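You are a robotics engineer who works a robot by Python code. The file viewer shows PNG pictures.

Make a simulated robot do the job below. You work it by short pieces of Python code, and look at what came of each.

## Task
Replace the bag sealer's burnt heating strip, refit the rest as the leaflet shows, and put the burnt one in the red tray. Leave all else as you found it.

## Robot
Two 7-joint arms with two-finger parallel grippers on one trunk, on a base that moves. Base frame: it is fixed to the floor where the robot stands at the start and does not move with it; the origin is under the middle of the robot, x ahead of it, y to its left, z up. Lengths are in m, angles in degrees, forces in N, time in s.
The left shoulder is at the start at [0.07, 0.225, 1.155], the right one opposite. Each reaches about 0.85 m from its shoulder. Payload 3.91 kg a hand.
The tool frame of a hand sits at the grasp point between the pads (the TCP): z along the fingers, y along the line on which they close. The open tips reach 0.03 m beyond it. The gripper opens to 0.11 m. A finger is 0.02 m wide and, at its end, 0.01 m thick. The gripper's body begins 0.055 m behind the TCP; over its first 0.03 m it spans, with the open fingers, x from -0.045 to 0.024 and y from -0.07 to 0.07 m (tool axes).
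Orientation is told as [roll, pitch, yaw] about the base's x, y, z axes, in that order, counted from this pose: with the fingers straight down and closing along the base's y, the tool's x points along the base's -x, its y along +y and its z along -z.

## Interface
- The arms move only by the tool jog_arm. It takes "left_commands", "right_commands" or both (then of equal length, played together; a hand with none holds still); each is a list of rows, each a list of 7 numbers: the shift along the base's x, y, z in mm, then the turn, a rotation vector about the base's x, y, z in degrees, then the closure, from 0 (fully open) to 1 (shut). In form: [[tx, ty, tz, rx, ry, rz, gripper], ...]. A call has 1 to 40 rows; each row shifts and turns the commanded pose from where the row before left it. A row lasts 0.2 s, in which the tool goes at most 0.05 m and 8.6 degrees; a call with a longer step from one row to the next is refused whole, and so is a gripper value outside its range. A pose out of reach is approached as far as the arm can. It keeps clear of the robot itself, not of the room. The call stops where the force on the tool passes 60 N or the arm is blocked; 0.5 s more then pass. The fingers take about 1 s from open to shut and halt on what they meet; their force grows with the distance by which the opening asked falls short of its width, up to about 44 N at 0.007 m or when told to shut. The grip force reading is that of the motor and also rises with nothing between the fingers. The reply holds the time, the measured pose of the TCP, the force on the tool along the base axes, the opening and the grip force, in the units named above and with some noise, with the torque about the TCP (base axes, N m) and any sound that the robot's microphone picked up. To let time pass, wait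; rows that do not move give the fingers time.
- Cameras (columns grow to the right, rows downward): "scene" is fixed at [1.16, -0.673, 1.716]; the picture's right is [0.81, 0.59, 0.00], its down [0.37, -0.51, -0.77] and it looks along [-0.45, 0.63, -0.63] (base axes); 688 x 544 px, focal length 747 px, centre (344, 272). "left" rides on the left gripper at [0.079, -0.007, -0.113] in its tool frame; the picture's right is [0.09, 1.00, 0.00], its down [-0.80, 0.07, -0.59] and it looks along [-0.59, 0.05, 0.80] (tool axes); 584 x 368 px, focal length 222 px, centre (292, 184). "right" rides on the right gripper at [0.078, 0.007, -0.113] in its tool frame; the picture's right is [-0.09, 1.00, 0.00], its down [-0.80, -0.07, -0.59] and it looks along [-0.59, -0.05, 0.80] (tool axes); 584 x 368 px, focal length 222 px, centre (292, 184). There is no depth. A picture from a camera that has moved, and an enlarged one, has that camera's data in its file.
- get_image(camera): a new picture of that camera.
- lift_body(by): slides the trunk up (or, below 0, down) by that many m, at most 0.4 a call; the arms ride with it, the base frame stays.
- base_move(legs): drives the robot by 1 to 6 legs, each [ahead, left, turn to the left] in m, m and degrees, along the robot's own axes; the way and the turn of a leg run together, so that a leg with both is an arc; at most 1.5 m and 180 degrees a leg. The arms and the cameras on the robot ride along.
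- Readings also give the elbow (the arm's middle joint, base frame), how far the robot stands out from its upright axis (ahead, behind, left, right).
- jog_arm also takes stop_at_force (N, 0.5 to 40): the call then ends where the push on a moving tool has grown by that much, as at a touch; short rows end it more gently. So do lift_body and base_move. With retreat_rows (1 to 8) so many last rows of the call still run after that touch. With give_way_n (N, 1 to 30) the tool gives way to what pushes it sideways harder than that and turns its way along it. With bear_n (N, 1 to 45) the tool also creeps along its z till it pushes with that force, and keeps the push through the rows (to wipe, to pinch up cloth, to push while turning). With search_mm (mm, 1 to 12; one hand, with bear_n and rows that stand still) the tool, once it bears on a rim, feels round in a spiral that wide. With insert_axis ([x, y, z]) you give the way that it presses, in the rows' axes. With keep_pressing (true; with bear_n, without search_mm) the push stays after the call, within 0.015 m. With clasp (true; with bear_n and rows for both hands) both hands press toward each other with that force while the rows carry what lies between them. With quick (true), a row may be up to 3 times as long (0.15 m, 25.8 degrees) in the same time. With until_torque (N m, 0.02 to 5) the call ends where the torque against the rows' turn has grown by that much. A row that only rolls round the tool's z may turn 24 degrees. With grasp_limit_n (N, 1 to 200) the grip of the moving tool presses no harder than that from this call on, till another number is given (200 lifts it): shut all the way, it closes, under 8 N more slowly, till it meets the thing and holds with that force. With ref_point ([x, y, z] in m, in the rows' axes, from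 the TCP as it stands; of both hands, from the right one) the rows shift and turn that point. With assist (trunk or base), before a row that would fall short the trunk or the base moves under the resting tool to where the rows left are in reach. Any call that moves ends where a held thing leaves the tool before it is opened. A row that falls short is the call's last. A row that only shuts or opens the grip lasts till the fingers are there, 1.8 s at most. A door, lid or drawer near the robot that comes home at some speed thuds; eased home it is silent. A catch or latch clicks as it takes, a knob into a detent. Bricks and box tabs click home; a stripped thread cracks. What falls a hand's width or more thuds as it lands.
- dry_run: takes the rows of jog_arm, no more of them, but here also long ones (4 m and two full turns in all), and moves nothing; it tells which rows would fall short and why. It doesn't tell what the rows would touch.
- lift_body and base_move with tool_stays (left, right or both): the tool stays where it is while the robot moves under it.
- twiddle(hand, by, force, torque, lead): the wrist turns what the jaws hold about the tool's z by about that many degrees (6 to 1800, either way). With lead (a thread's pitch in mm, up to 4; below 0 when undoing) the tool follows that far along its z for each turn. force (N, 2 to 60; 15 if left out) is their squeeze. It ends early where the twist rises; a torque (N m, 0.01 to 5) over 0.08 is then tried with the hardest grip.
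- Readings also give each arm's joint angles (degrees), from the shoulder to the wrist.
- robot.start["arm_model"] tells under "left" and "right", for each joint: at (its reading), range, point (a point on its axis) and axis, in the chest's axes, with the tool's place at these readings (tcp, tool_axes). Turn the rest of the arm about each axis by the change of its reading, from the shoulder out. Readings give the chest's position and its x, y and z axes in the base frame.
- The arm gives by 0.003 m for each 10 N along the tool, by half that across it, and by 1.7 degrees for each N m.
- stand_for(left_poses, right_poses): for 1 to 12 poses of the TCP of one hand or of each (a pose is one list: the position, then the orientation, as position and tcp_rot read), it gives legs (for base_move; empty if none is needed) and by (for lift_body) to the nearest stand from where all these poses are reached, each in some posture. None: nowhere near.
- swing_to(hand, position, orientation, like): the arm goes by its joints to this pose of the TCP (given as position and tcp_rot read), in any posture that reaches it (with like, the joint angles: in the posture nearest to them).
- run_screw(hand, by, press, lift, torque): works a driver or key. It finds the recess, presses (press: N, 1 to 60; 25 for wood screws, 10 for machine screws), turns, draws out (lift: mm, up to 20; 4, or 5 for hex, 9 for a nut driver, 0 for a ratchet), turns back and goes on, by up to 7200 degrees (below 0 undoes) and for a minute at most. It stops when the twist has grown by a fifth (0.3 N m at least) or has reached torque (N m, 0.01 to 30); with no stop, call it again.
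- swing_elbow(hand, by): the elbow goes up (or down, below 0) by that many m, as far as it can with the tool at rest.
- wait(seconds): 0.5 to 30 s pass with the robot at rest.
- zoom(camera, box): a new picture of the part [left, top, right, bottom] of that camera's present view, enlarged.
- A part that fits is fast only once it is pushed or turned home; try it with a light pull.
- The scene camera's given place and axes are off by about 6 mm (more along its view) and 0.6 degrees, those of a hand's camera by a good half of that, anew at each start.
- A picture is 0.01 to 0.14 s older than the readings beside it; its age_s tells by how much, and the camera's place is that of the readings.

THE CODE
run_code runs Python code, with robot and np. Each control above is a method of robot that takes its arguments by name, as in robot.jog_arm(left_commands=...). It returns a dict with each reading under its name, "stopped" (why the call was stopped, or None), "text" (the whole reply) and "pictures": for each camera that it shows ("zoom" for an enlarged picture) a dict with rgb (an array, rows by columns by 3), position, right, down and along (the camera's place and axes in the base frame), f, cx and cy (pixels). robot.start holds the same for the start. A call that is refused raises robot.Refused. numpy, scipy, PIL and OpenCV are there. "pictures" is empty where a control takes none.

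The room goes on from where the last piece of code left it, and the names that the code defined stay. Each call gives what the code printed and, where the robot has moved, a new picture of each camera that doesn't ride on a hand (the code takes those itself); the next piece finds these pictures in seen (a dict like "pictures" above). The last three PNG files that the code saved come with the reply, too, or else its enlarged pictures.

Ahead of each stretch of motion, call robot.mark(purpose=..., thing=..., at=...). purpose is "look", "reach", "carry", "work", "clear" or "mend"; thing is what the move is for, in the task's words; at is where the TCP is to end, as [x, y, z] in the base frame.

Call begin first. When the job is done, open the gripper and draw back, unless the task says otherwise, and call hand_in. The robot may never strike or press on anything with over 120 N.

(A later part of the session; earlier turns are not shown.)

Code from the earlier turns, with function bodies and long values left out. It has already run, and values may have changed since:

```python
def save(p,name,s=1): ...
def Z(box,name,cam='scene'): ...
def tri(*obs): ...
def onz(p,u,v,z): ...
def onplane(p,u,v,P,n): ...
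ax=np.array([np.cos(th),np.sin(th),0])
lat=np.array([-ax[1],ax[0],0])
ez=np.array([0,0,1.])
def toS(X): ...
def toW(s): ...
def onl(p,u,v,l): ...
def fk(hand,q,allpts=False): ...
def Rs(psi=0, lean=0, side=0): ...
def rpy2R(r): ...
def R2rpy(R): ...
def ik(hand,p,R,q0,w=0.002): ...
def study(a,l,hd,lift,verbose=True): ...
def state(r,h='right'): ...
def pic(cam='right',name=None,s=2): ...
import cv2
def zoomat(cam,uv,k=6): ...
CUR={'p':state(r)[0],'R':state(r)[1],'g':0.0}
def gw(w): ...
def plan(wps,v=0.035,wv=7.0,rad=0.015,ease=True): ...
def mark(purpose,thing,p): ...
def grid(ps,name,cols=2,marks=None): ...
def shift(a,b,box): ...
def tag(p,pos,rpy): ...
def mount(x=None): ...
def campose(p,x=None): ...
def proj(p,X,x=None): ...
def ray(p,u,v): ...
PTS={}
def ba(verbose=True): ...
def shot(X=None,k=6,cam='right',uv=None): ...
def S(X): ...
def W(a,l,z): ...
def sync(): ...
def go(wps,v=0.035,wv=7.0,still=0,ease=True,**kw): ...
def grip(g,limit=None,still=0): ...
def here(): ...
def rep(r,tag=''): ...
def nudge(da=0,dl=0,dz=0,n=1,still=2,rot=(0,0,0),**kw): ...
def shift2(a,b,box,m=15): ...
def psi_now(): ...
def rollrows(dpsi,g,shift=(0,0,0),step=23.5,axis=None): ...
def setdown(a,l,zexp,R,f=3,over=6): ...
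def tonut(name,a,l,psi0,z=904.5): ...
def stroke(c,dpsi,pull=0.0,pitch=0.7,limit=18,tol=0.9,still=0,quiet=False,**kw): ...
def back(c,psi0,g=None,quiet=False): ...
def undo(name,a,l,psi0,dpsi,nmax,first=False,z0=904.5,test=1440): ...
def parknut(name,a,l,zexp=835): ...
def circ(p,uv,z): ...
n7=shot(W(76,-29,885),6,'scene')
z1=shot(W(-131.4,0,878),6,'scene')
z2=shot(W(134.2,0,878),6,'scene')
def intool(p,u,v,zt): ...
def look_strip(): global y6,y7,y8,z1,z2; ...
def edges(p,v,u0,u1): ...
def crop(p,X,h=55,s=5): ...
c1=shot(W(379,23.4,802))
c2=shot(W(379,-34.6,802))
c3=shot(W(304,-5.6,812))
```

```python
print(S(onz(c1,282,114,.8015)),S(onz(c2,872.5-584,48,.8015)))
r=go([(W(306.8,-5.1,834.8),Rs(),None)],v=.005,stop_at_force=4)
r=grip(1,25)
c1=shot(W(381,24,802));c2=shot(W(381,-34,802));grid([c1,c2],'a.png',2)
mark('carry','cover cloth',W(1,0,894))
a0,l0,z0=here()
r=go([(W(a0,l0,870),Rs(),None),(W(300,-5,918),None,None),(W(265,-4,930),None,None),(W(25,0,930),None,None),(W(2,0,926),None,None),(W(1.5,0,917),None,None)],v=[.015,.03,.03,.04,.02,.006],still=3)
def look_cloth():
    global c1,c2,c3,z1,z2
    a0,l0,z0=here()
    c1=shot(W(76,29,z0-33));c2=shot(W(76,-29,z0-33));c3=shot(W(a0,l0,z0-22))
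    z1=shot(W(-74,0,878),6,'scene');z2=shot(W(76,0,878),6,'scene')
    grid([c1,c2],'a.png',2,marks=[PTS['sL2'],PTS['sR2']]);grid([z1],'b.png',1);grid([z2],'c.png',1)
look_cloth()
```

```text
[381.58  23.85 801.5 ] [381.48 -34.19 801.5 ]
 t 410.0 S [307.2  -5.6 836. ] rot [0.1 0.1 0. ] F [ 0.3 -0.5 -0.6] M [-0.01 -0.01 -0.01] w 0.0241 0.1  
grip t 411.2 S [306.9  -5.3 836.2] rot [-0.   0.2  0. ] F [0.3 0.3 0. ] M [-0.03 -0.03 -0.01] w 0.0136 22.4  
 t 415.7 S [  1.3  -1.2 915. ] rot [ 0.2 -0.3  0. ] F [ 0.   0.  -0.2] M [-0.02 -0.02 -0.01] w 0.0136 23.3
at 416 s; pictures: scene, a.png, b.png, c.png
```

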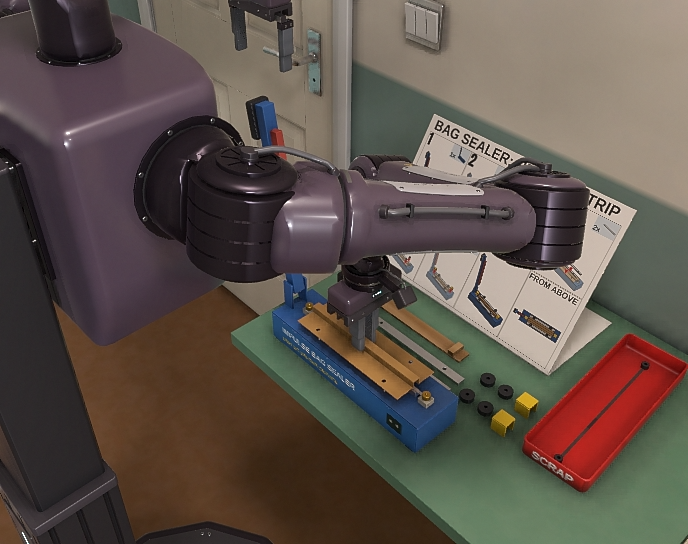

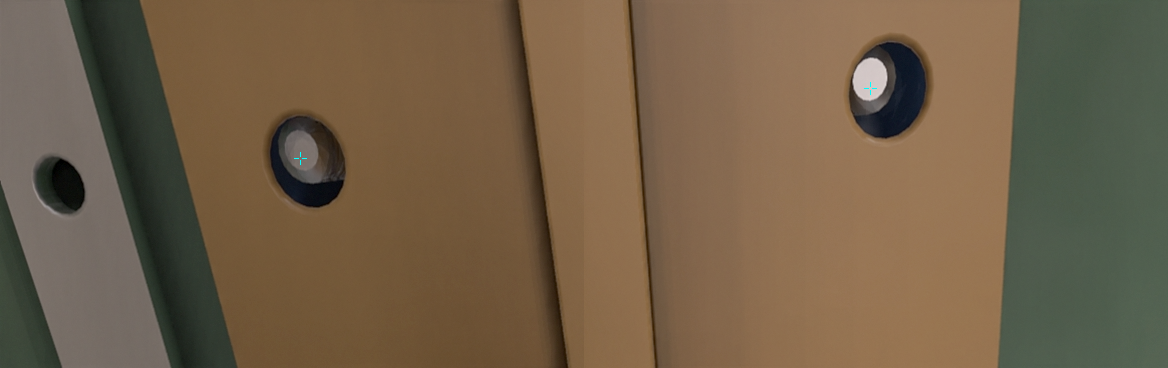

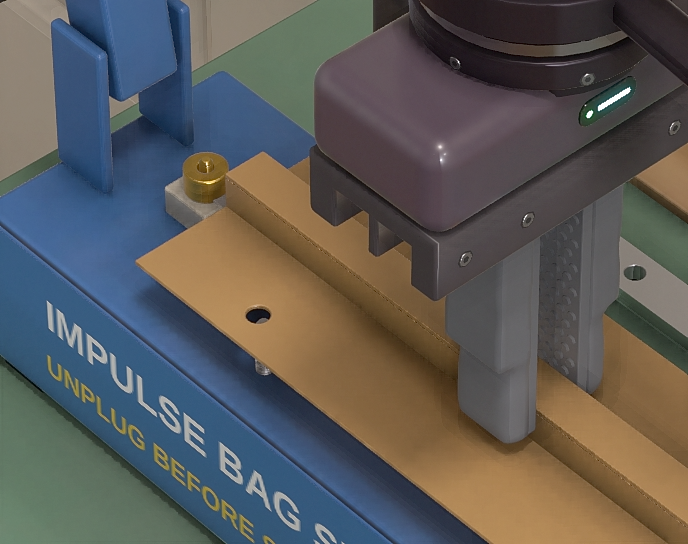

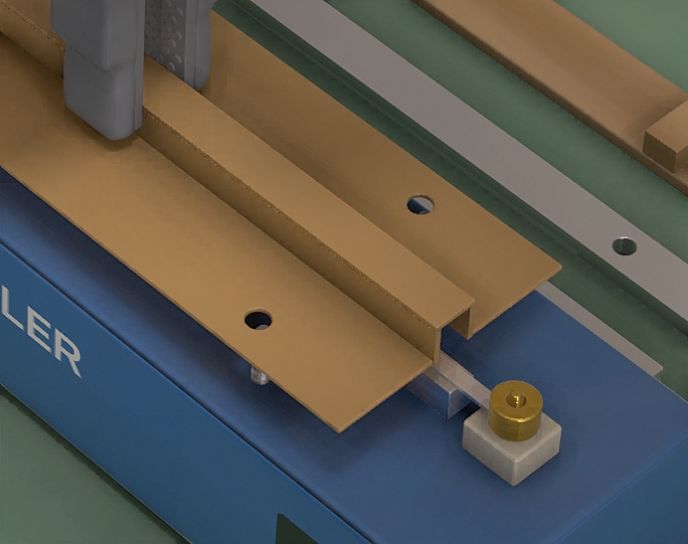

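```python
def pair(p1,uv1,p2,uv2,D=58.0):
    f=lambda z:np.linalg.norm(onz(p1,*uv1,z)-onz(p2,*uv2,z))*1000-D
    from scipy.optimize import brentq
    z=brentq(f,.80,.95);A=S(onz(p1,*uv1,z));B=S(onz(p2,*uv2,z))
    return (A+B)/2,round(np.degrees(np.arctan2(-(A-B)[0],(A-B)[1])),2)
h=pair(c1,(307.5,161),c2,(888.5-584,90));s=pair(c1,(301,150),c2,(870-584,79));print(h,s,h[0]-s[0])
for z in (880,881,882,883): print(z,S(onz(z1,258.5,314,z/1000)),S(onz(z2,258.5,319,z/1000)))
print(proj(z1,PTS['sR1']),proj(z2,PTS['sR2']))
```

```text
(array([ 75.765,  -1.05 , 881.1  ]), np.float64(-0.07)) (array([ 76.69,   0.12, 877.88]), np.float64(-0.0)) [-0.925 -1.17   3.22 ]
880 [-76.13 -28.91 880.  ] [ 73.85 -28.3  880.  ]
881 [-75.33 -29.57 881.  ] [ 74.47 -28.96 881.  ]
882 [-74.53 -30.24 882.  ] [ 75.09 -29.63 882.  ]
883 [-73.73 -30.9  883.  ] [ 75.71 -30.29 883.  ]
[264.0229 321.1857] [262.5817 330.2861]
at 416 s; pictures: none, as the robot has not moved
```

```python
mark('work','cover cloth',W(2,0,895))
r=nudge(da=0.8,dl=1.0,dz=-1,n=1,still=3,stop_at_force=3)
look_cloth()
```

```text
nudge t 416.7 S [  1.4   0.3 914.6] rot [ 0.2 -0.3  0. ] F [ 0.7 -0.3 -0.6] M [ 0.   -0.01  0.01] w 0.0136 22.7
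at 417 s; pictures: scene, a.png, b.png, c.png
```

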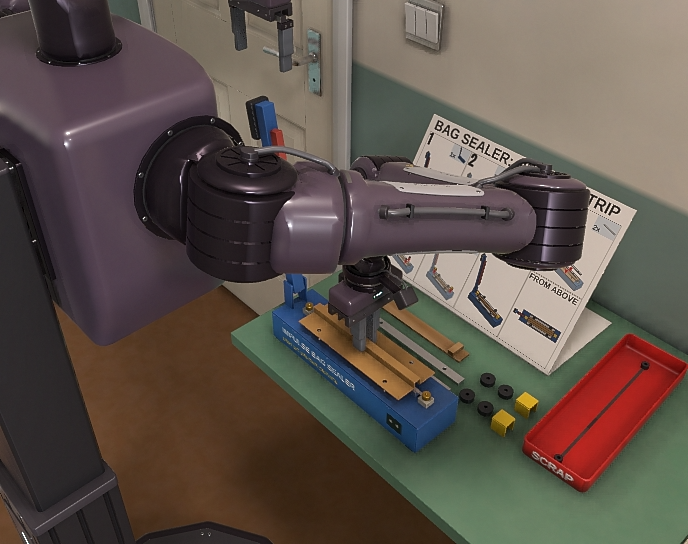

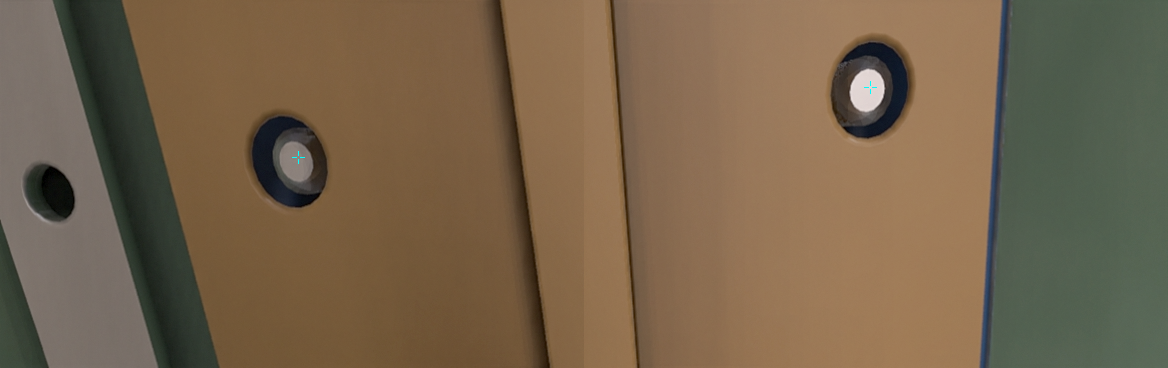

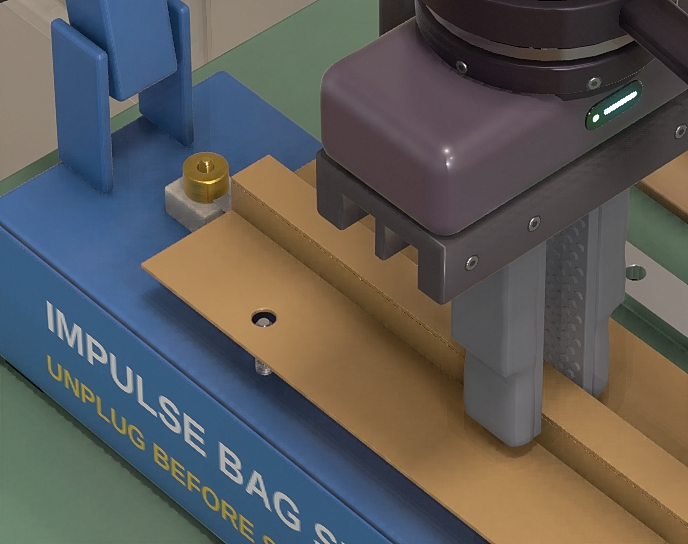

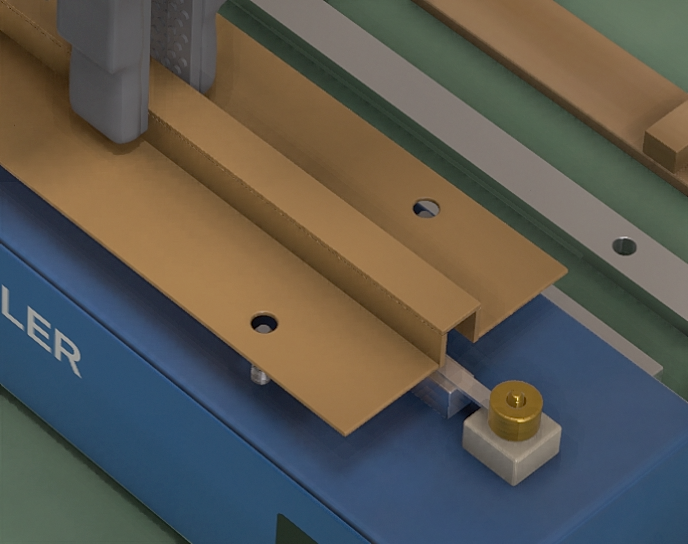

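```python
r=nudge(dz=-24,n=14,still=0,stop_at_force=4)
look_cloth()
```

```text
nudge t 419.9 S [  2.6   0.5 895.1] rot [-0.  -0.1 -0.1] F [ 0.6 -0.6 -1.2] M [-0.01 -0.02  0.01] w 0.0136 22.7 stopped in row 13 (right hand): the force on the tool changed by as much as was asked; the commanded pose now
at 420 s; pictures: scene, a.png, b.png, c.png
```

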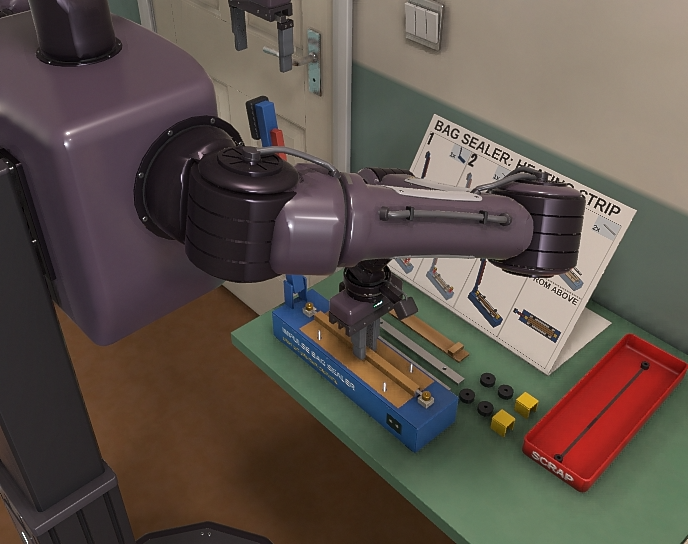

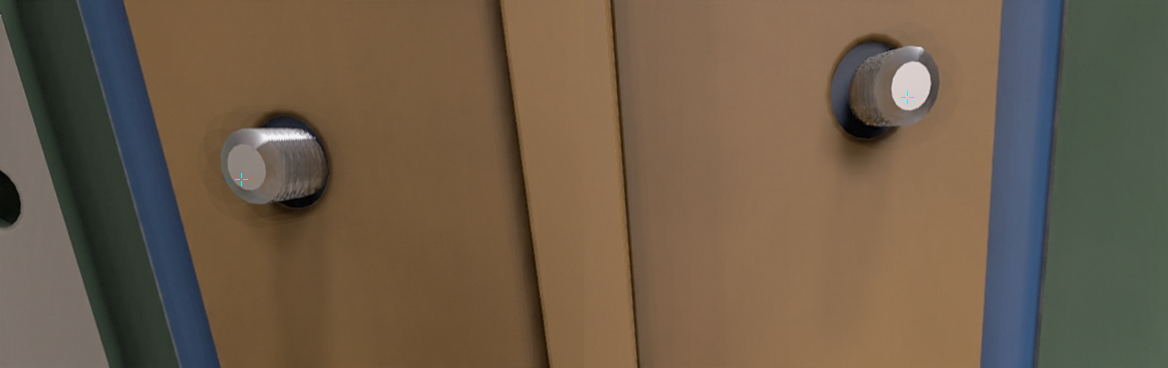

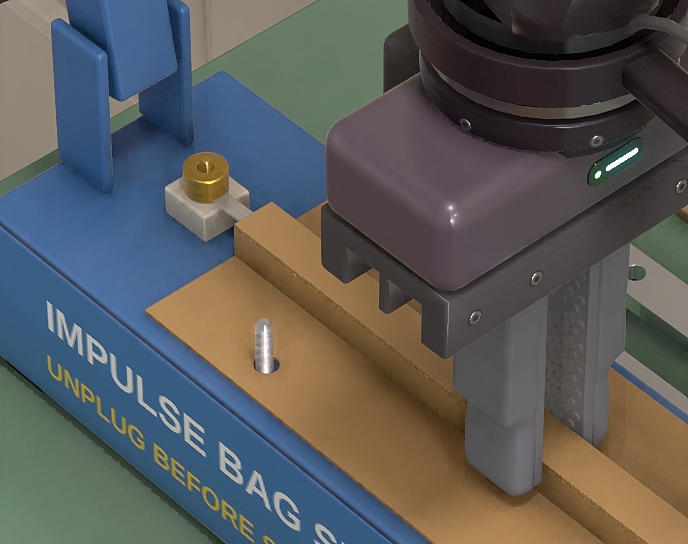

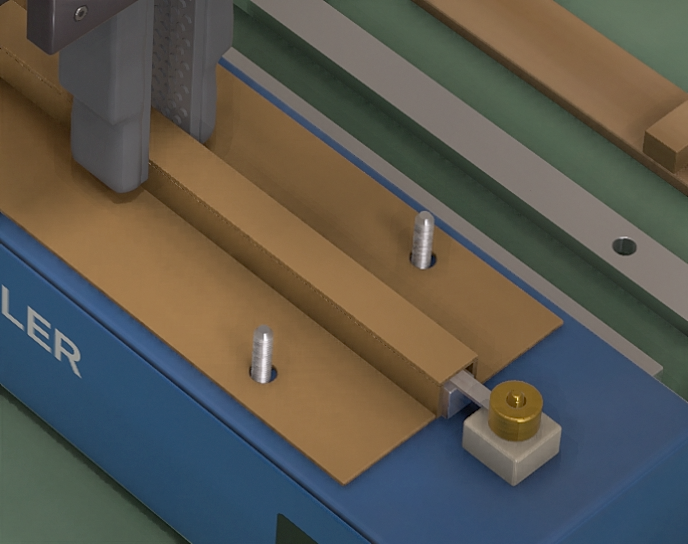

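```python
mark('clear','cover cloth',W(2,0,920))
r=robot.jog_arm(right_commands=[[*map(float,-lat*0.5),0,0,0,1],[0,0,0,0,0,0,gw(.0215)]]);CUR['g']=gw(.0215);rep(r)
mark('reach','front clamp bar',W(1,82,831))
r=go([(W(2,0,915),Rs(),None),(W(2,20,925),None,None),(W(1.5,72,918),None,None),(W(1.2,82,880),None,None),(W(1.2,82,846),None,None)],v=[.015,.03,.035,.03,.016],still=2)
c1=shot(W(76,82,806));c2=shot(W(1,82,806));c3=shot(W(76,116,806));grid([c1,c2,c3],'a.png',2,marks=[W(76.2,82,806),W(1,74,806),W(1,90,806),W(77,116,806)])
z2=shot(W(1,0,870),4,'scene');grid([z2],'b.png',1)
```

```text
t 420.7 S [  1.8  -0.2 894.4] rot [ 0.1 -0.1 -0.1] F [-0.6  0.4 -0.4] M [-0.03 -0.01 -0.01] w 0.0213 0.1  
 t 423.0 S [  2.2  82.7 847. ] rot [ 0.1 -0.1 -0.1] F [ 0.  -0.2  0.2] M [-0.02 -0.01  0.01] w 0.0213 0.1
at 423 s; pictures: scene, a.png, b.png
```

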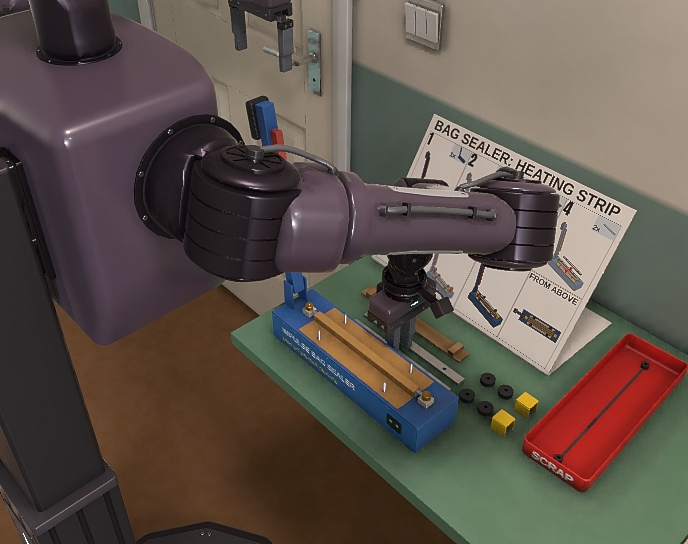

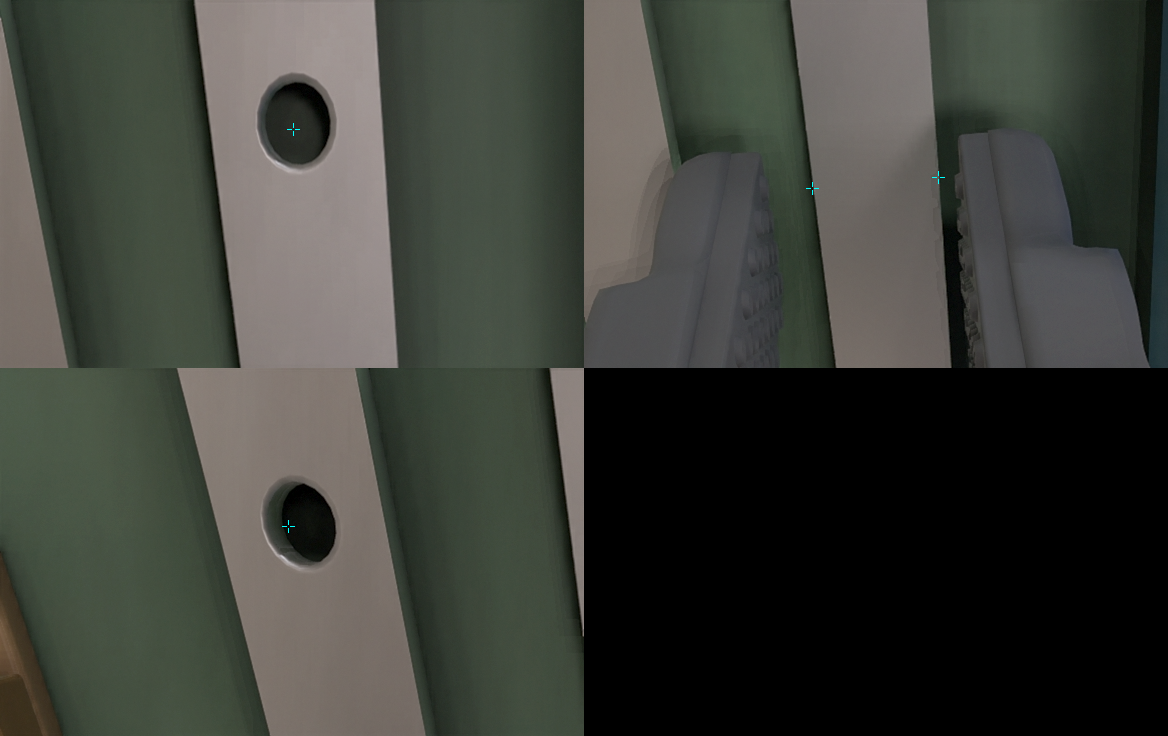

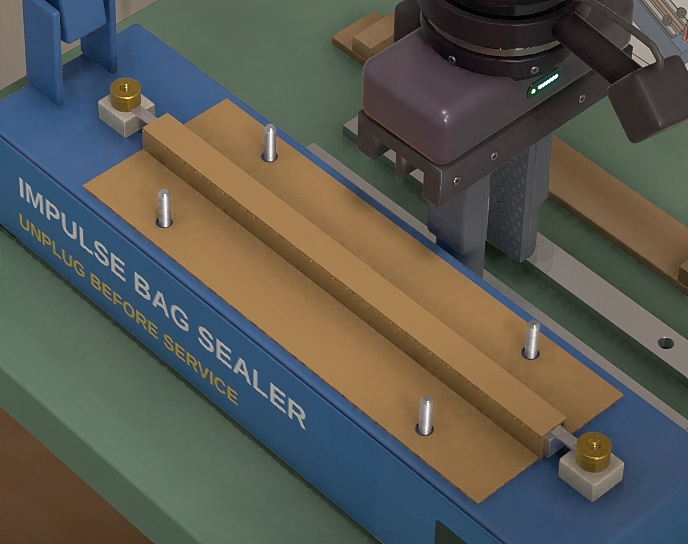

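```python
r=go([(W(1.9,81.9,831.5),Rs(),None)],v=.004,stop_at_force=4)
r=grip(1,35);zg=here()[2]
mark('carry','front clamp bar',W(1,-29,892))
a0,l0,z0=here()
r=go([(W(a0,l0,880),Rs(),None),(W(1.5,76,915),None,None),(W(1.2,50,927),None,None),(W(1.2,-22,926),None,None),(W(1.2,-29,921),None,None),(W(1.2,-29,913.5),None,None)],v=[.02,.03,.03,.035,.015,.005],still=3)
def look_bar(l):
    global c1,c2,c3,z1,z2
    a0,l0,z0=here()
    c1=shot(W(76,l,z0-26));c2=shot(W(45,l,z0-26));c3=shot(W(10,l,z0-26))
    z1=shot(W(0,l,878),6,'scene')
    k='L' if l>0 else 'R'
    grid([c1,c2,c3],'a.png',2,marks=[PTS['s'+k+'2']]);grid([crop(z1,PTS['s'+k+'1'],40,6),crop(z1,PTS['s'+k+'2'],40,6)],'b.png',2);grid([z1],'c.png',1)
look_bar(-29)
```

```text
t 424.6 S [  1.8  81.2 831.2] rot [ 0.1 -0.1 -0.1] F [-0.4  0.3 -0.8] M [ 0.02 -0.04 -0.02] w 0.0213 0.1  
grip t 425.4 S [  2.2  81.5 831.4] rot [-0.  -0.1 -0.1] F [-0.1  0.4  0.5] M [0.01 0.03 0.02] w 0.0148 32.9  
 t 428.3 S [ -0.2 -29.  912.8] rot [-0.1 -0.2 -0.1] F [-0.3 -0.2 -0.9] M [-0.01  0.01 -0.01] w 0.0148 33.0
at 428 s; pictures: scene, a.png, b.png, c.png
```

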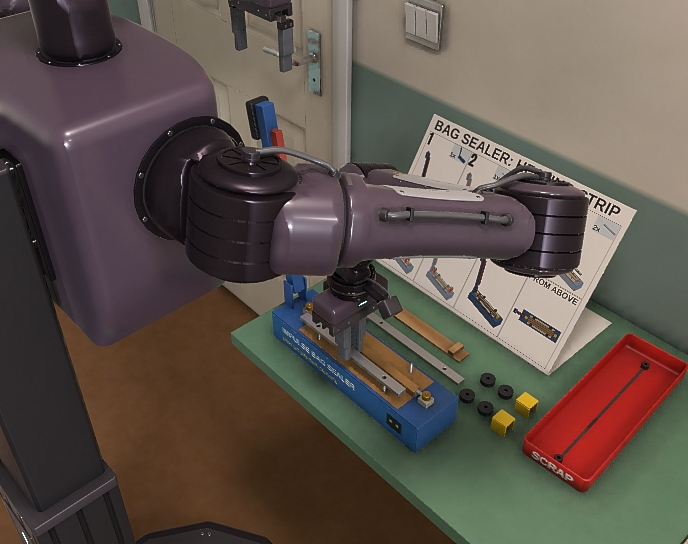

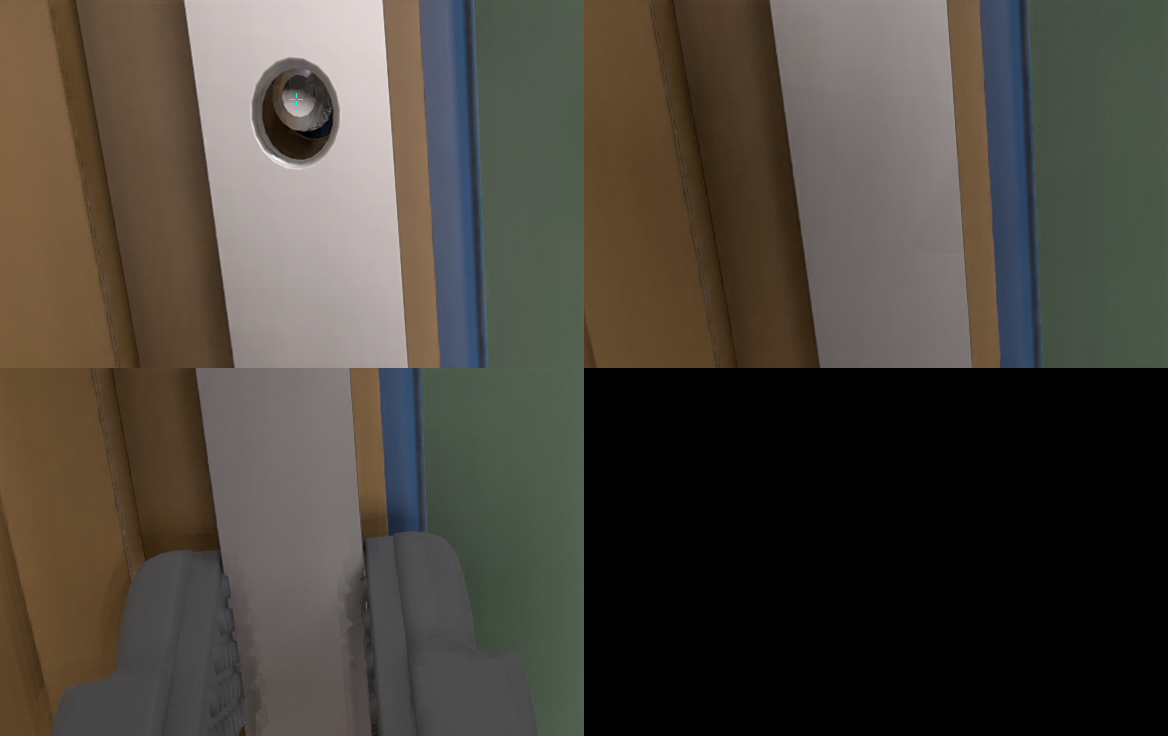

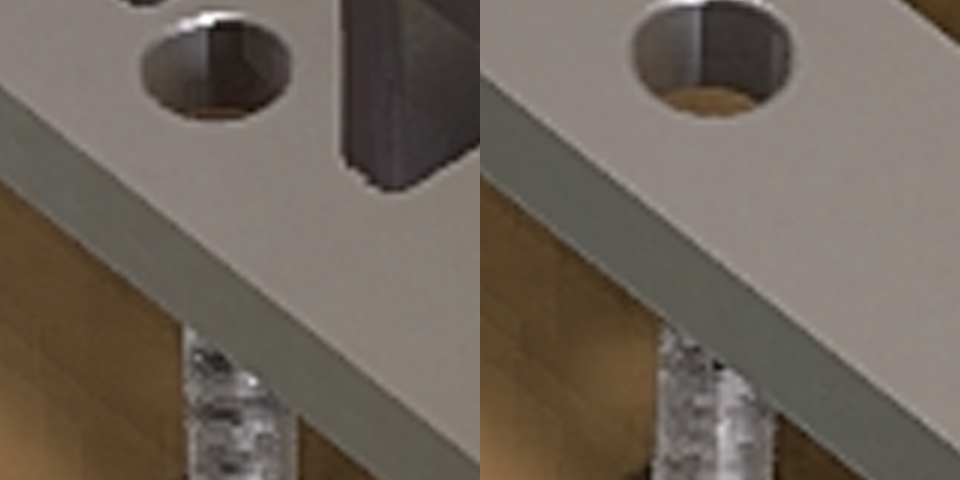

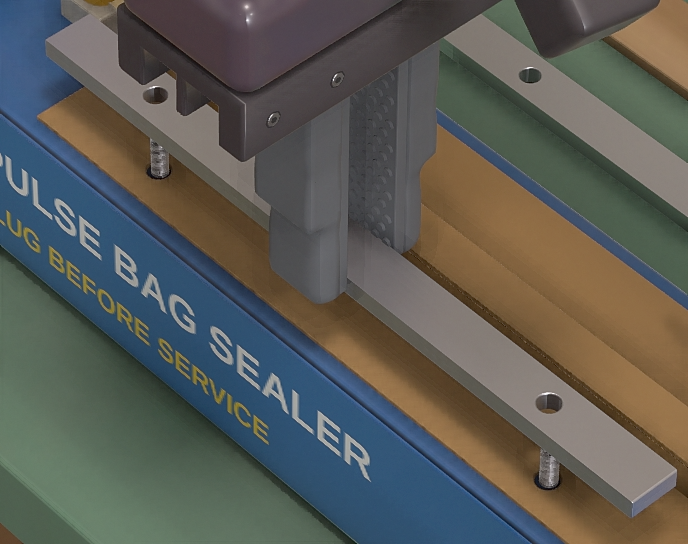

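```python
def sc_off(p,X,cu,cv,da,h=40,s=6):
    """hole at crop px (cu,cv) round stud tip X; a-offset known -> l offset and height"""
    u,v=proj(p,X);u+=(cu-h*s)/s;v+=(cv-h*s)/s
    return (toS(onplane(p,u,v,X+ax*da/1000,ax))-toS(X))*1000
o=S(onz(c1,296,113,.8875))-S(onz(c1,298,96,.8781));print(o)
print(sc_off(z1,PTS['sR1'],216,66,o[0]),sc_off(z1,PTS['sR2'],233,58,o[0]))
def lpos(p,v,u0,u1,z): return [(round(float(S(onz(p,u,v,z/1000))[1]),2),g) for u,g in edges(p,v,u0,u1) if abs(g)>6],round(float(S(onz(p,290,v,z/1000))[0]))
for p,v in [(c1,10),(c1,300),(c2,200),(c3,150)]: print(lpos(p,v,150,440,887.5),lpos(p,v,405,500,860.5))
```

```text
[-1.31 -0.12  9.4 ]
[-1.31   -0.019   9.8952] [-1.31    0.4015  9.8328]
([(-21.22, 65), (-37.05, -69), (-39.93, -13)], 82) ([(-40.73, -13), (-45.69, 10)], 83)
([(-21.17, 44), (-36.99, -49), (-39.9, -16)], 62) ([(-40.69, -16), (-45.56, 8), (-45.82, 7)], 59)
([(-21.12, 24), (-36.94, -20), (-39.96, -12)], 44) ([(-40.76, -12), (-45.64, 8)], 38)
([(-21.06, 25), (-36.93, -24), (-39.97, -12), (-44.1, 7), (-44.34, -7)], 14) ([(-45.71, 7), (-46.0, -7)], 3)
at 428 s; pictures: none, as the robot has not moved
```

```python
def insert(da,dl,dz,n,f=4,yaw=0):
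    d=ax*da+lat*dl
    rows=[[*map(float,d-ez*0.5),0,0,float(yaw),1],[0,0,-0.5,0,0,0,1]]+[[0,0,float(dz/n),0,0,0,1]]*n
    r=robot.jog_arm(right_commands=rows,stop_at_force=f);rep(r,'insert');return r
mark('work','front clamp bar',W(1,-29,892))
r=insert(1.2,0,-24,14,yaw=0.05)
look_bar(-29)
```

```text
insert t 432.0 S [  1.7 -28.5 892.8] rot [-0.1 -0.2 -0.1] F [-0.7  0.1  0.1] M [-0.    0.01 -0.02] w 0.0148 32.9 stopped in row 16 (right hand): the force on the tool changed by as much as was asked; the commanded pose now
at 432 s; pictures: scene, a.png, b.png, c.png
```

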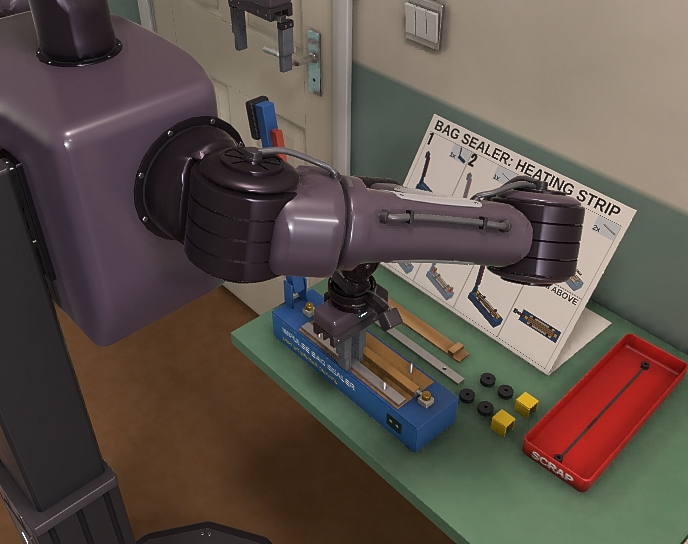

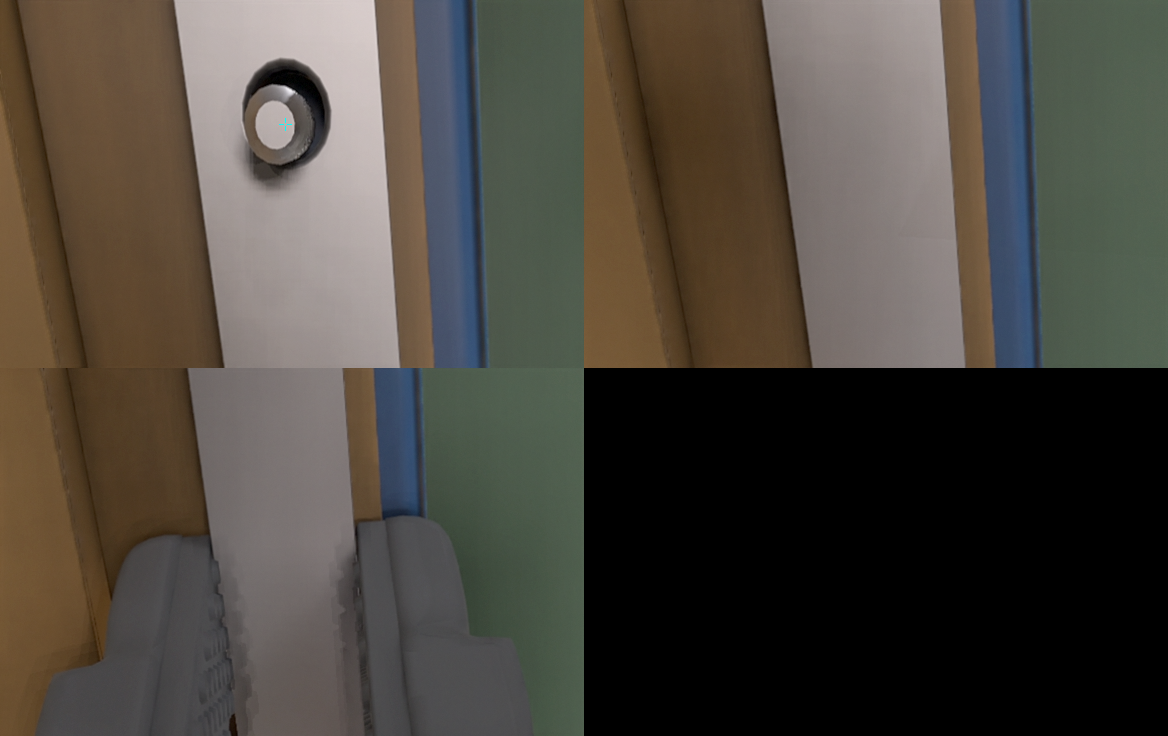

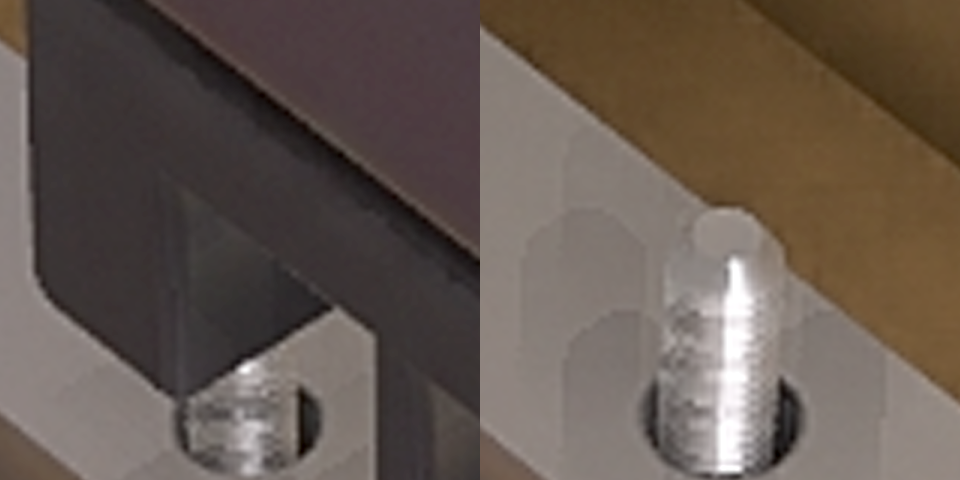

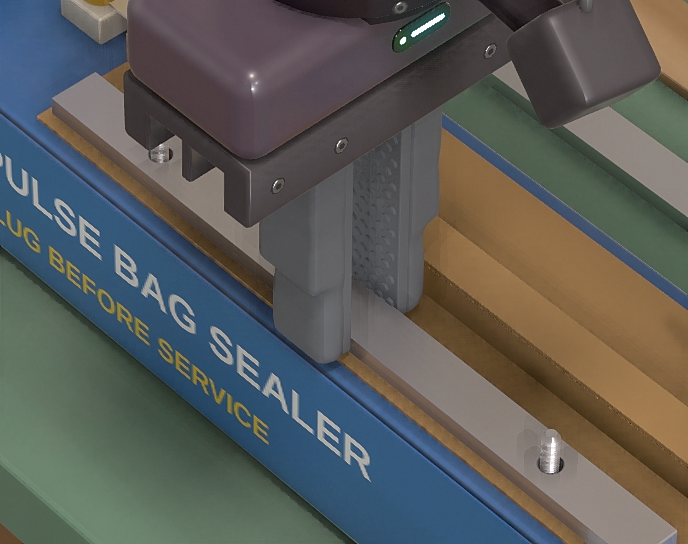

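```python
mark('clear','front clamp bar',W(1.7,-29,920))
r=grip(gw(.0195))
mark('reach','rear clamp bar',W(2,115,831))
r=go([(W(1.7,-28.7,912),Rs(),None),(W(2,-15,925),None,None),(W(2,60,925),None,gw(.023)),(W(2,108,900),None,None),(W(2,115,870),None,None),(W(2,115,846),None,None)],v=[.008,.025,.04,.035,.025,.014],still=2)
c1=shot(W(77,115,806));c2=shot(W(2,115,806));grid([c1,c2],'a.png',2,marks=[W(77,115,806),W(2,107,806),W(2,123,806)])
print(lpos(c2,20,150,440,806))
```

```text
grip t 432.8 S [  2.1 -30.1 893.5] rot [-0.1 -0.2 -0.1] F [-0.4  0.4  0. ] M [-0.    0.02 -0.03] w 0.0199 0.0  
 t 435.4 S [  1.8 114.8 845.3] rot [0.1 0.1 0.6] F [0.4 1.7 0.1] M [ 0.03 -0.01 -0.03] w 0.0228 0.1  
([(122.2, 28), (106.25, -21)], 23)
at 435 s; pictures: scene, a.png
```

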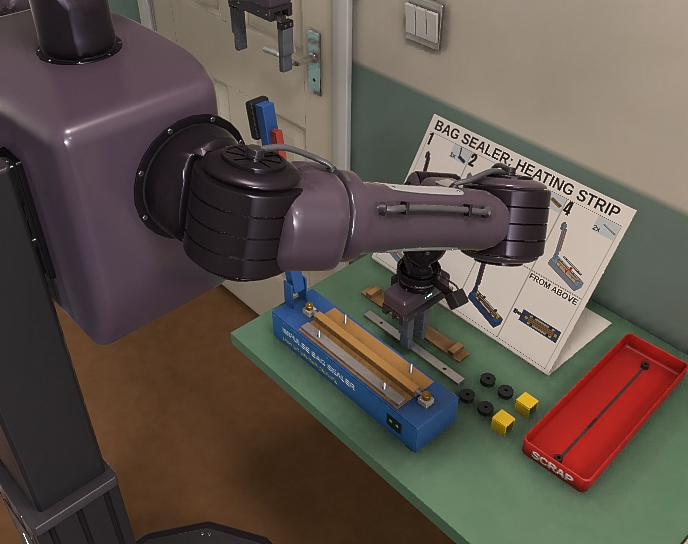

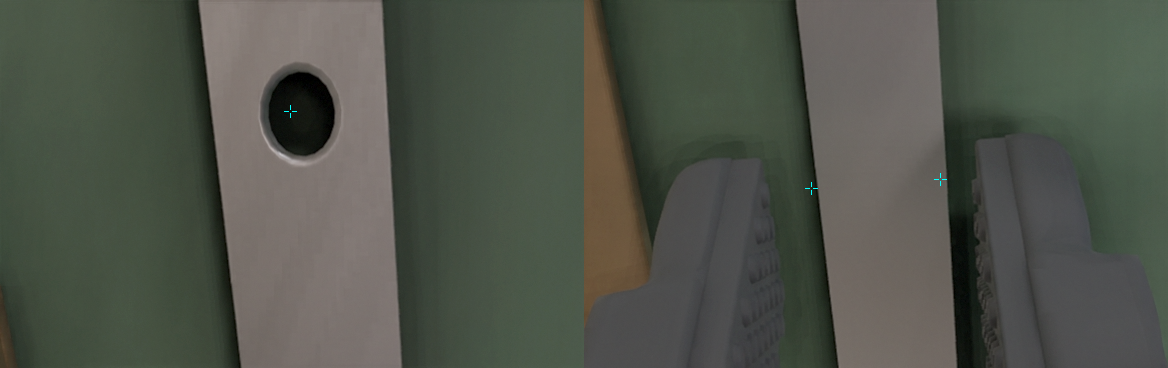

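```python
r=go([(W(1.9,114.2,831.5),Rs(),None)],v=.004,stop_at_force=4)
r=grip(1,35)
mark('carry','rear clamp bar',W(1,29,892))
a0,l0,z0=here()
r=go([(W(a0,l0,865),Rs(),None),(W(1.5,95,912),None,None),(W(1.2,60,926),None,None),(W(1.2,33,924),None,None),(W(1.2,29.1,919),None,None),(W(1.2,29.1,913),None,None)],v=[.02,.03,.03,.025,.012,.005],still=3)
look_bar(29)
```

```text
t 436.8 S [  1.  115.6 831. ] rot [0.1 0.  0.2] F [-0.   0.5  0.2] M [ 0.    0.   -0.01] w 0.0228 0.1  
grip t 437.8 S [  1.8 115.5 831.5] rot [-0.1  0.  -0.6] F [0.1 0.4 0.5] M [ 0.03 -0.01 -0.03] w 0.0152 33.4  
 t 440.3 S [  2.1  29.2 913.2] rot [-0.   0.1  0.5] F [ 0.2  0.  -1. ] M [ 0.01 -0.02  0.02] w 0.0152 33.6
at 440 s; pictures: scene, a.png, b.png, c.png
```

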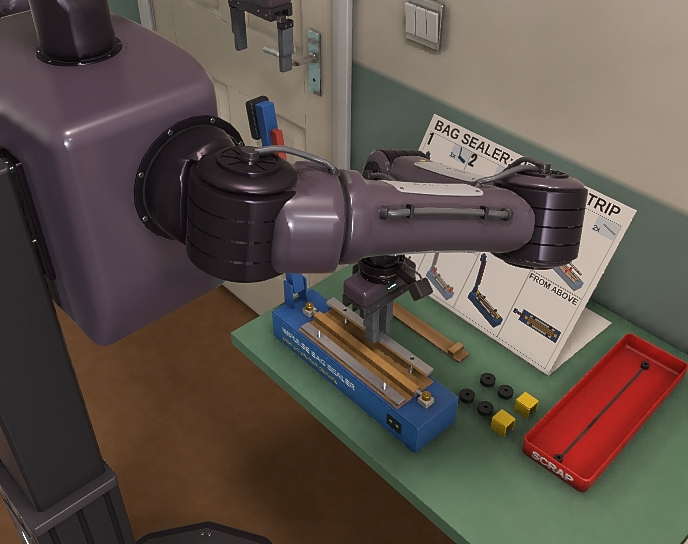

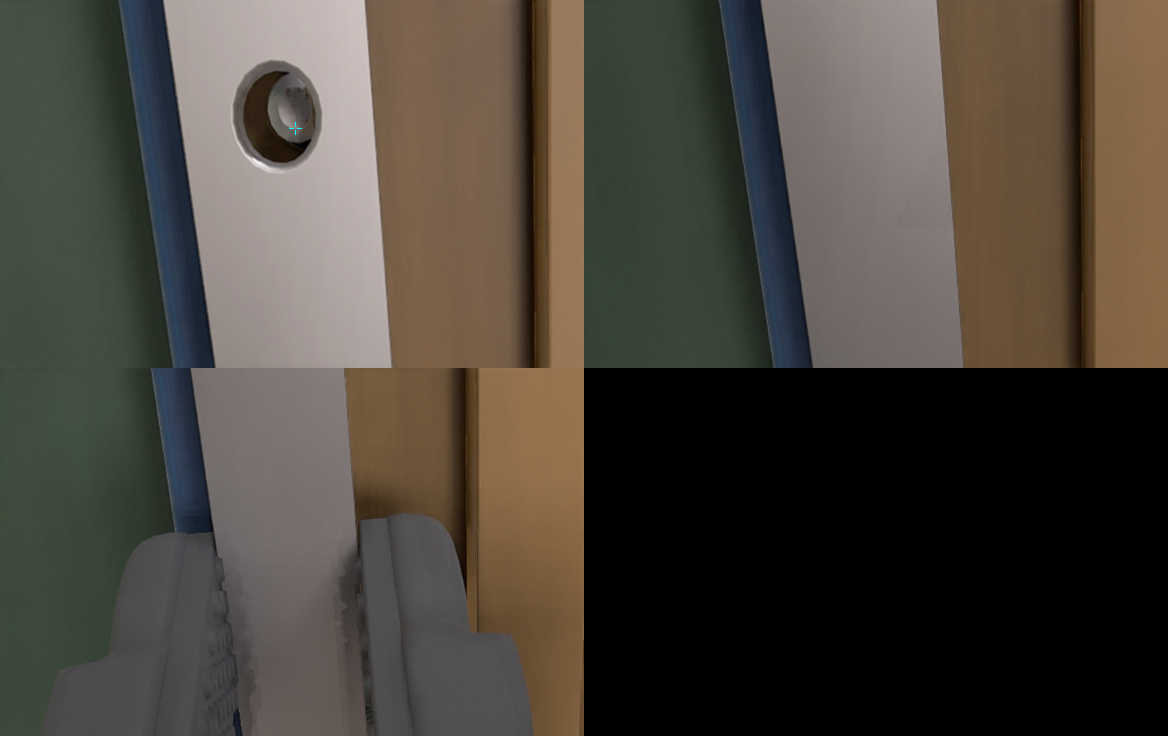

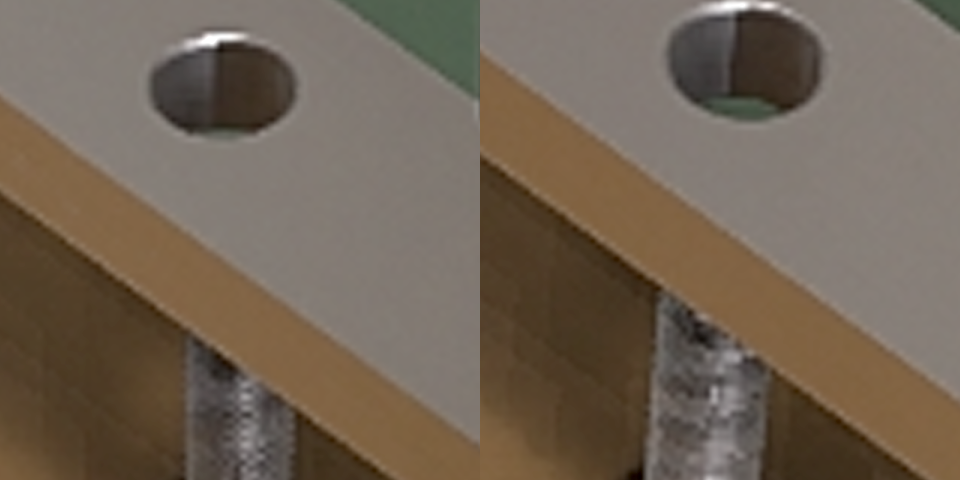

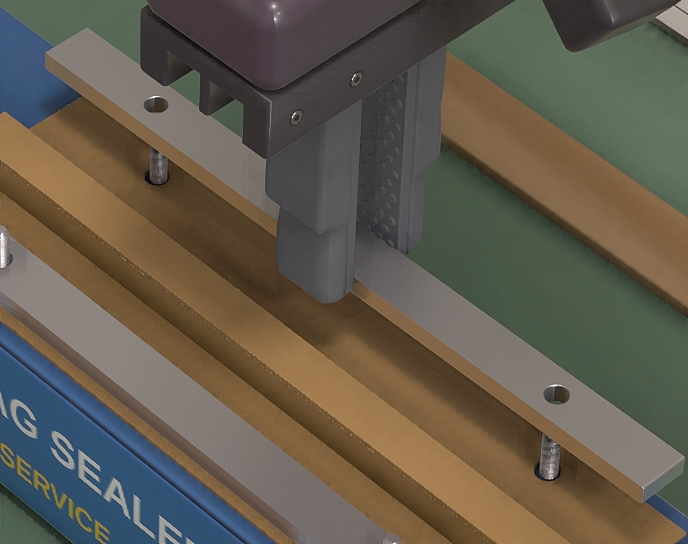

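```python
o=S(onz(c1,277,117,.888))-S(onz(c1,293,107,.8783));print(o)
print(sc_off(z1,PTS['sL1'],223,85,o[0]),sc_off(z1,PTS['sL2'],746-480,62,o[0]))
for p,v in [(c1,10),(c1,300),(c2,200),(c3,120)]: print(lpos(p,v,150,440,888)[0][-2:],lpos(p,v,150,440,888)[1],lpos(p,v,100,200,860.5))
```

```text
[-0.66  0.97  9.7 ]
[-0.66   -0.4788  9.5285] [-0.66    1.509   9.4003]
[(38.22, 48), (22.37, -50)] 84 ([(45.55, 12), (41.3, 48)], 85)
[(37.99, 41), (22.13, -34)] 64 ([(45.55, 13)], 62)
[(37.76, 31), (21.9, -20)] 44 ([(45.55, 20), (45.33, -9)], 37)
[(37.47, 30), (21.54, -19)] 18 ([(45.56, 22), (45.31, -10)], 6)
at 440 s; pictures: none, as the robot has not moved
```

```python
mark('work','rear clamp bar',W(1.5,29,892))
r=nudge(da=0.5,dl=-0.3,dz=-1.5,rot=(0,0,-0.6),n=1,still=3,stop_at_force=3)
look_bar(29)
for p,v in [(c1,10),(c1,300),(c2,200),(c3,120)]: print(lpos(p,v,150,440,here()[2]-25.2)[0][-2:],lpos(p,v,150,440,888)[1],lpos(p,v,100,200,860.5))
```

```text
nudge t 441.3 S [  1.8  27.9 911.9] rot [-0.1  0.  -0.1] F [-0.2  0.4  0.2] M [-0.02  0.01 -0.02] w 0.0152 33.4  
[(36.04, 41), (20.18, -40)] 83 ([(45.09, 13), (38.9, 41)], 85)
[(36.01, 37), (20.16, -34)] 64 ([(45.13, 13)], 62)
[(35.98, 31), (20.11, -26)] 44 ([(45.21, 17)], 38)
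[(35.96, 25), (20.07, -16)] 19 ([(45.22, 15)], 7)
at 441 s; pictures: scene, a.png, b.png, c.png
```

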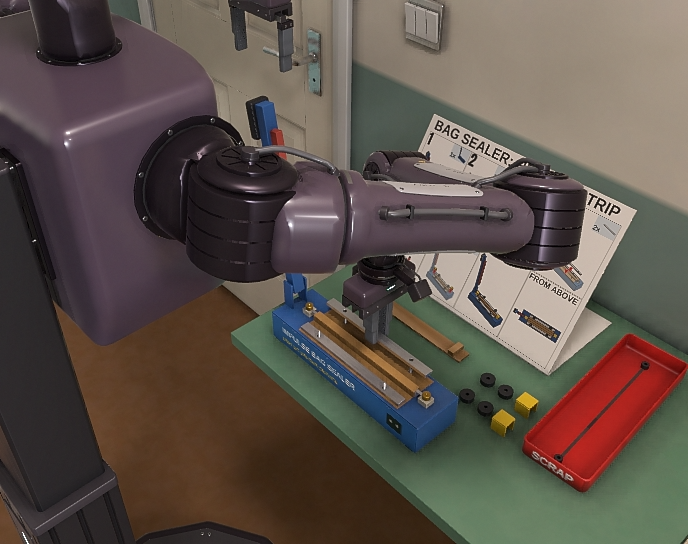

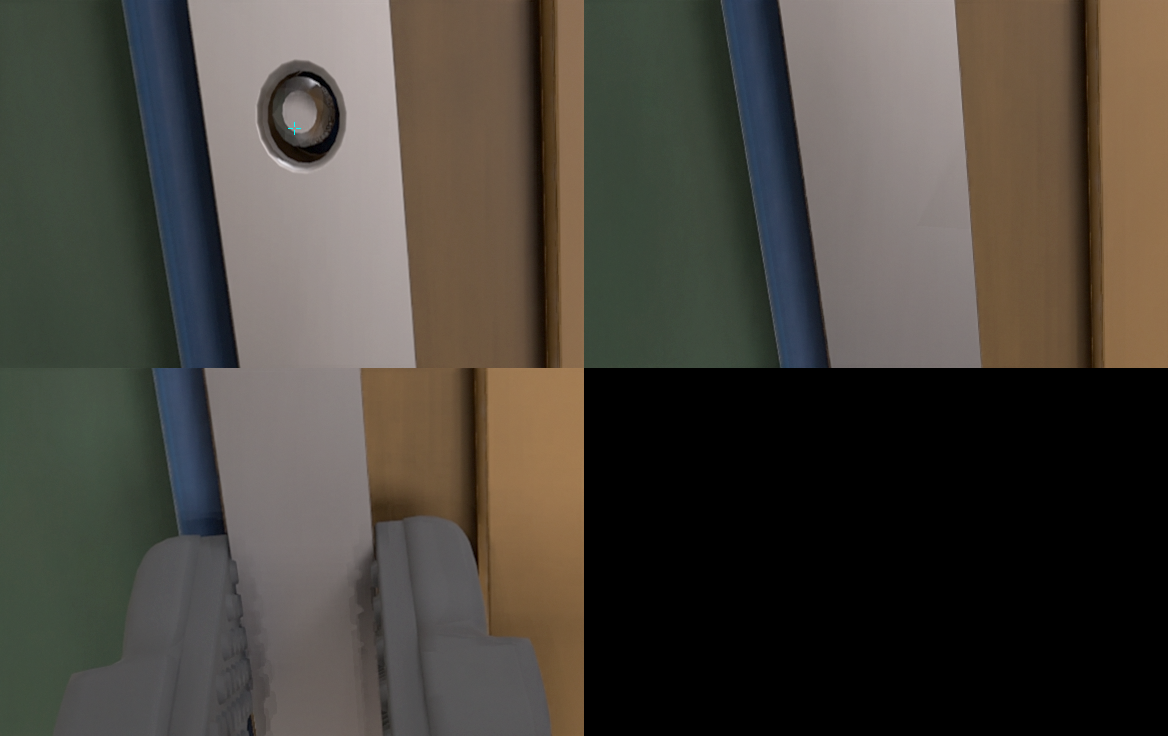

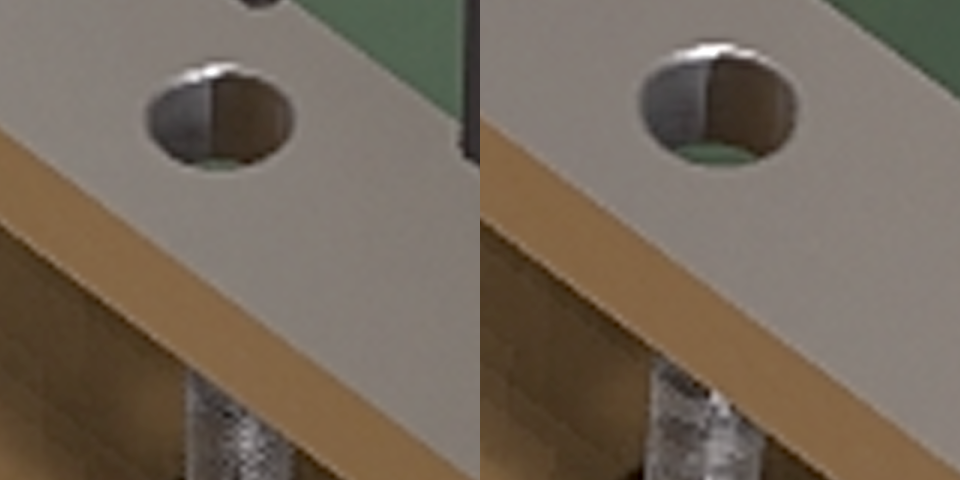

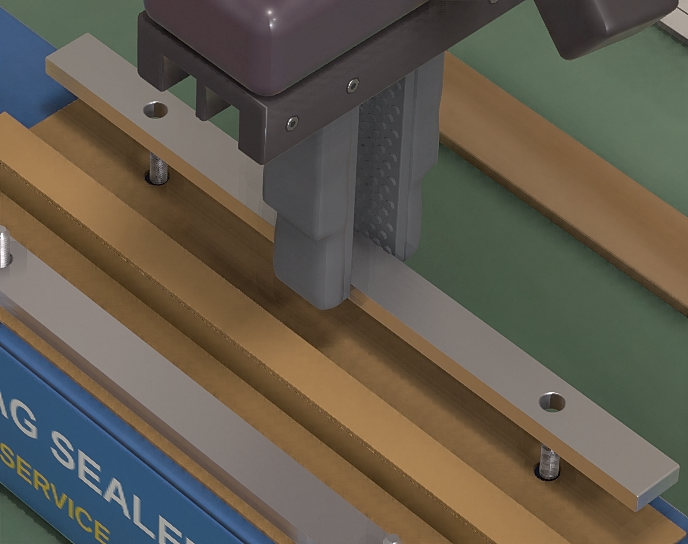

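```python
r=insert(0.2,0.5,-23,13)
look_bar(29)
```

```text
insert t 444.7 S [  2.9  29.5 891.9] rot [-0.1  0.  -0.1] F [-0.4  0.2 -1.1] M [-0.01  0.02 -0.02] w 0.0152 33.8 stopped in row 15 (right hand): the force on the tool changed by as much as was asked; the commanded pose now
at 445 s; pictures: scene, a.png, b.png, c.png
```

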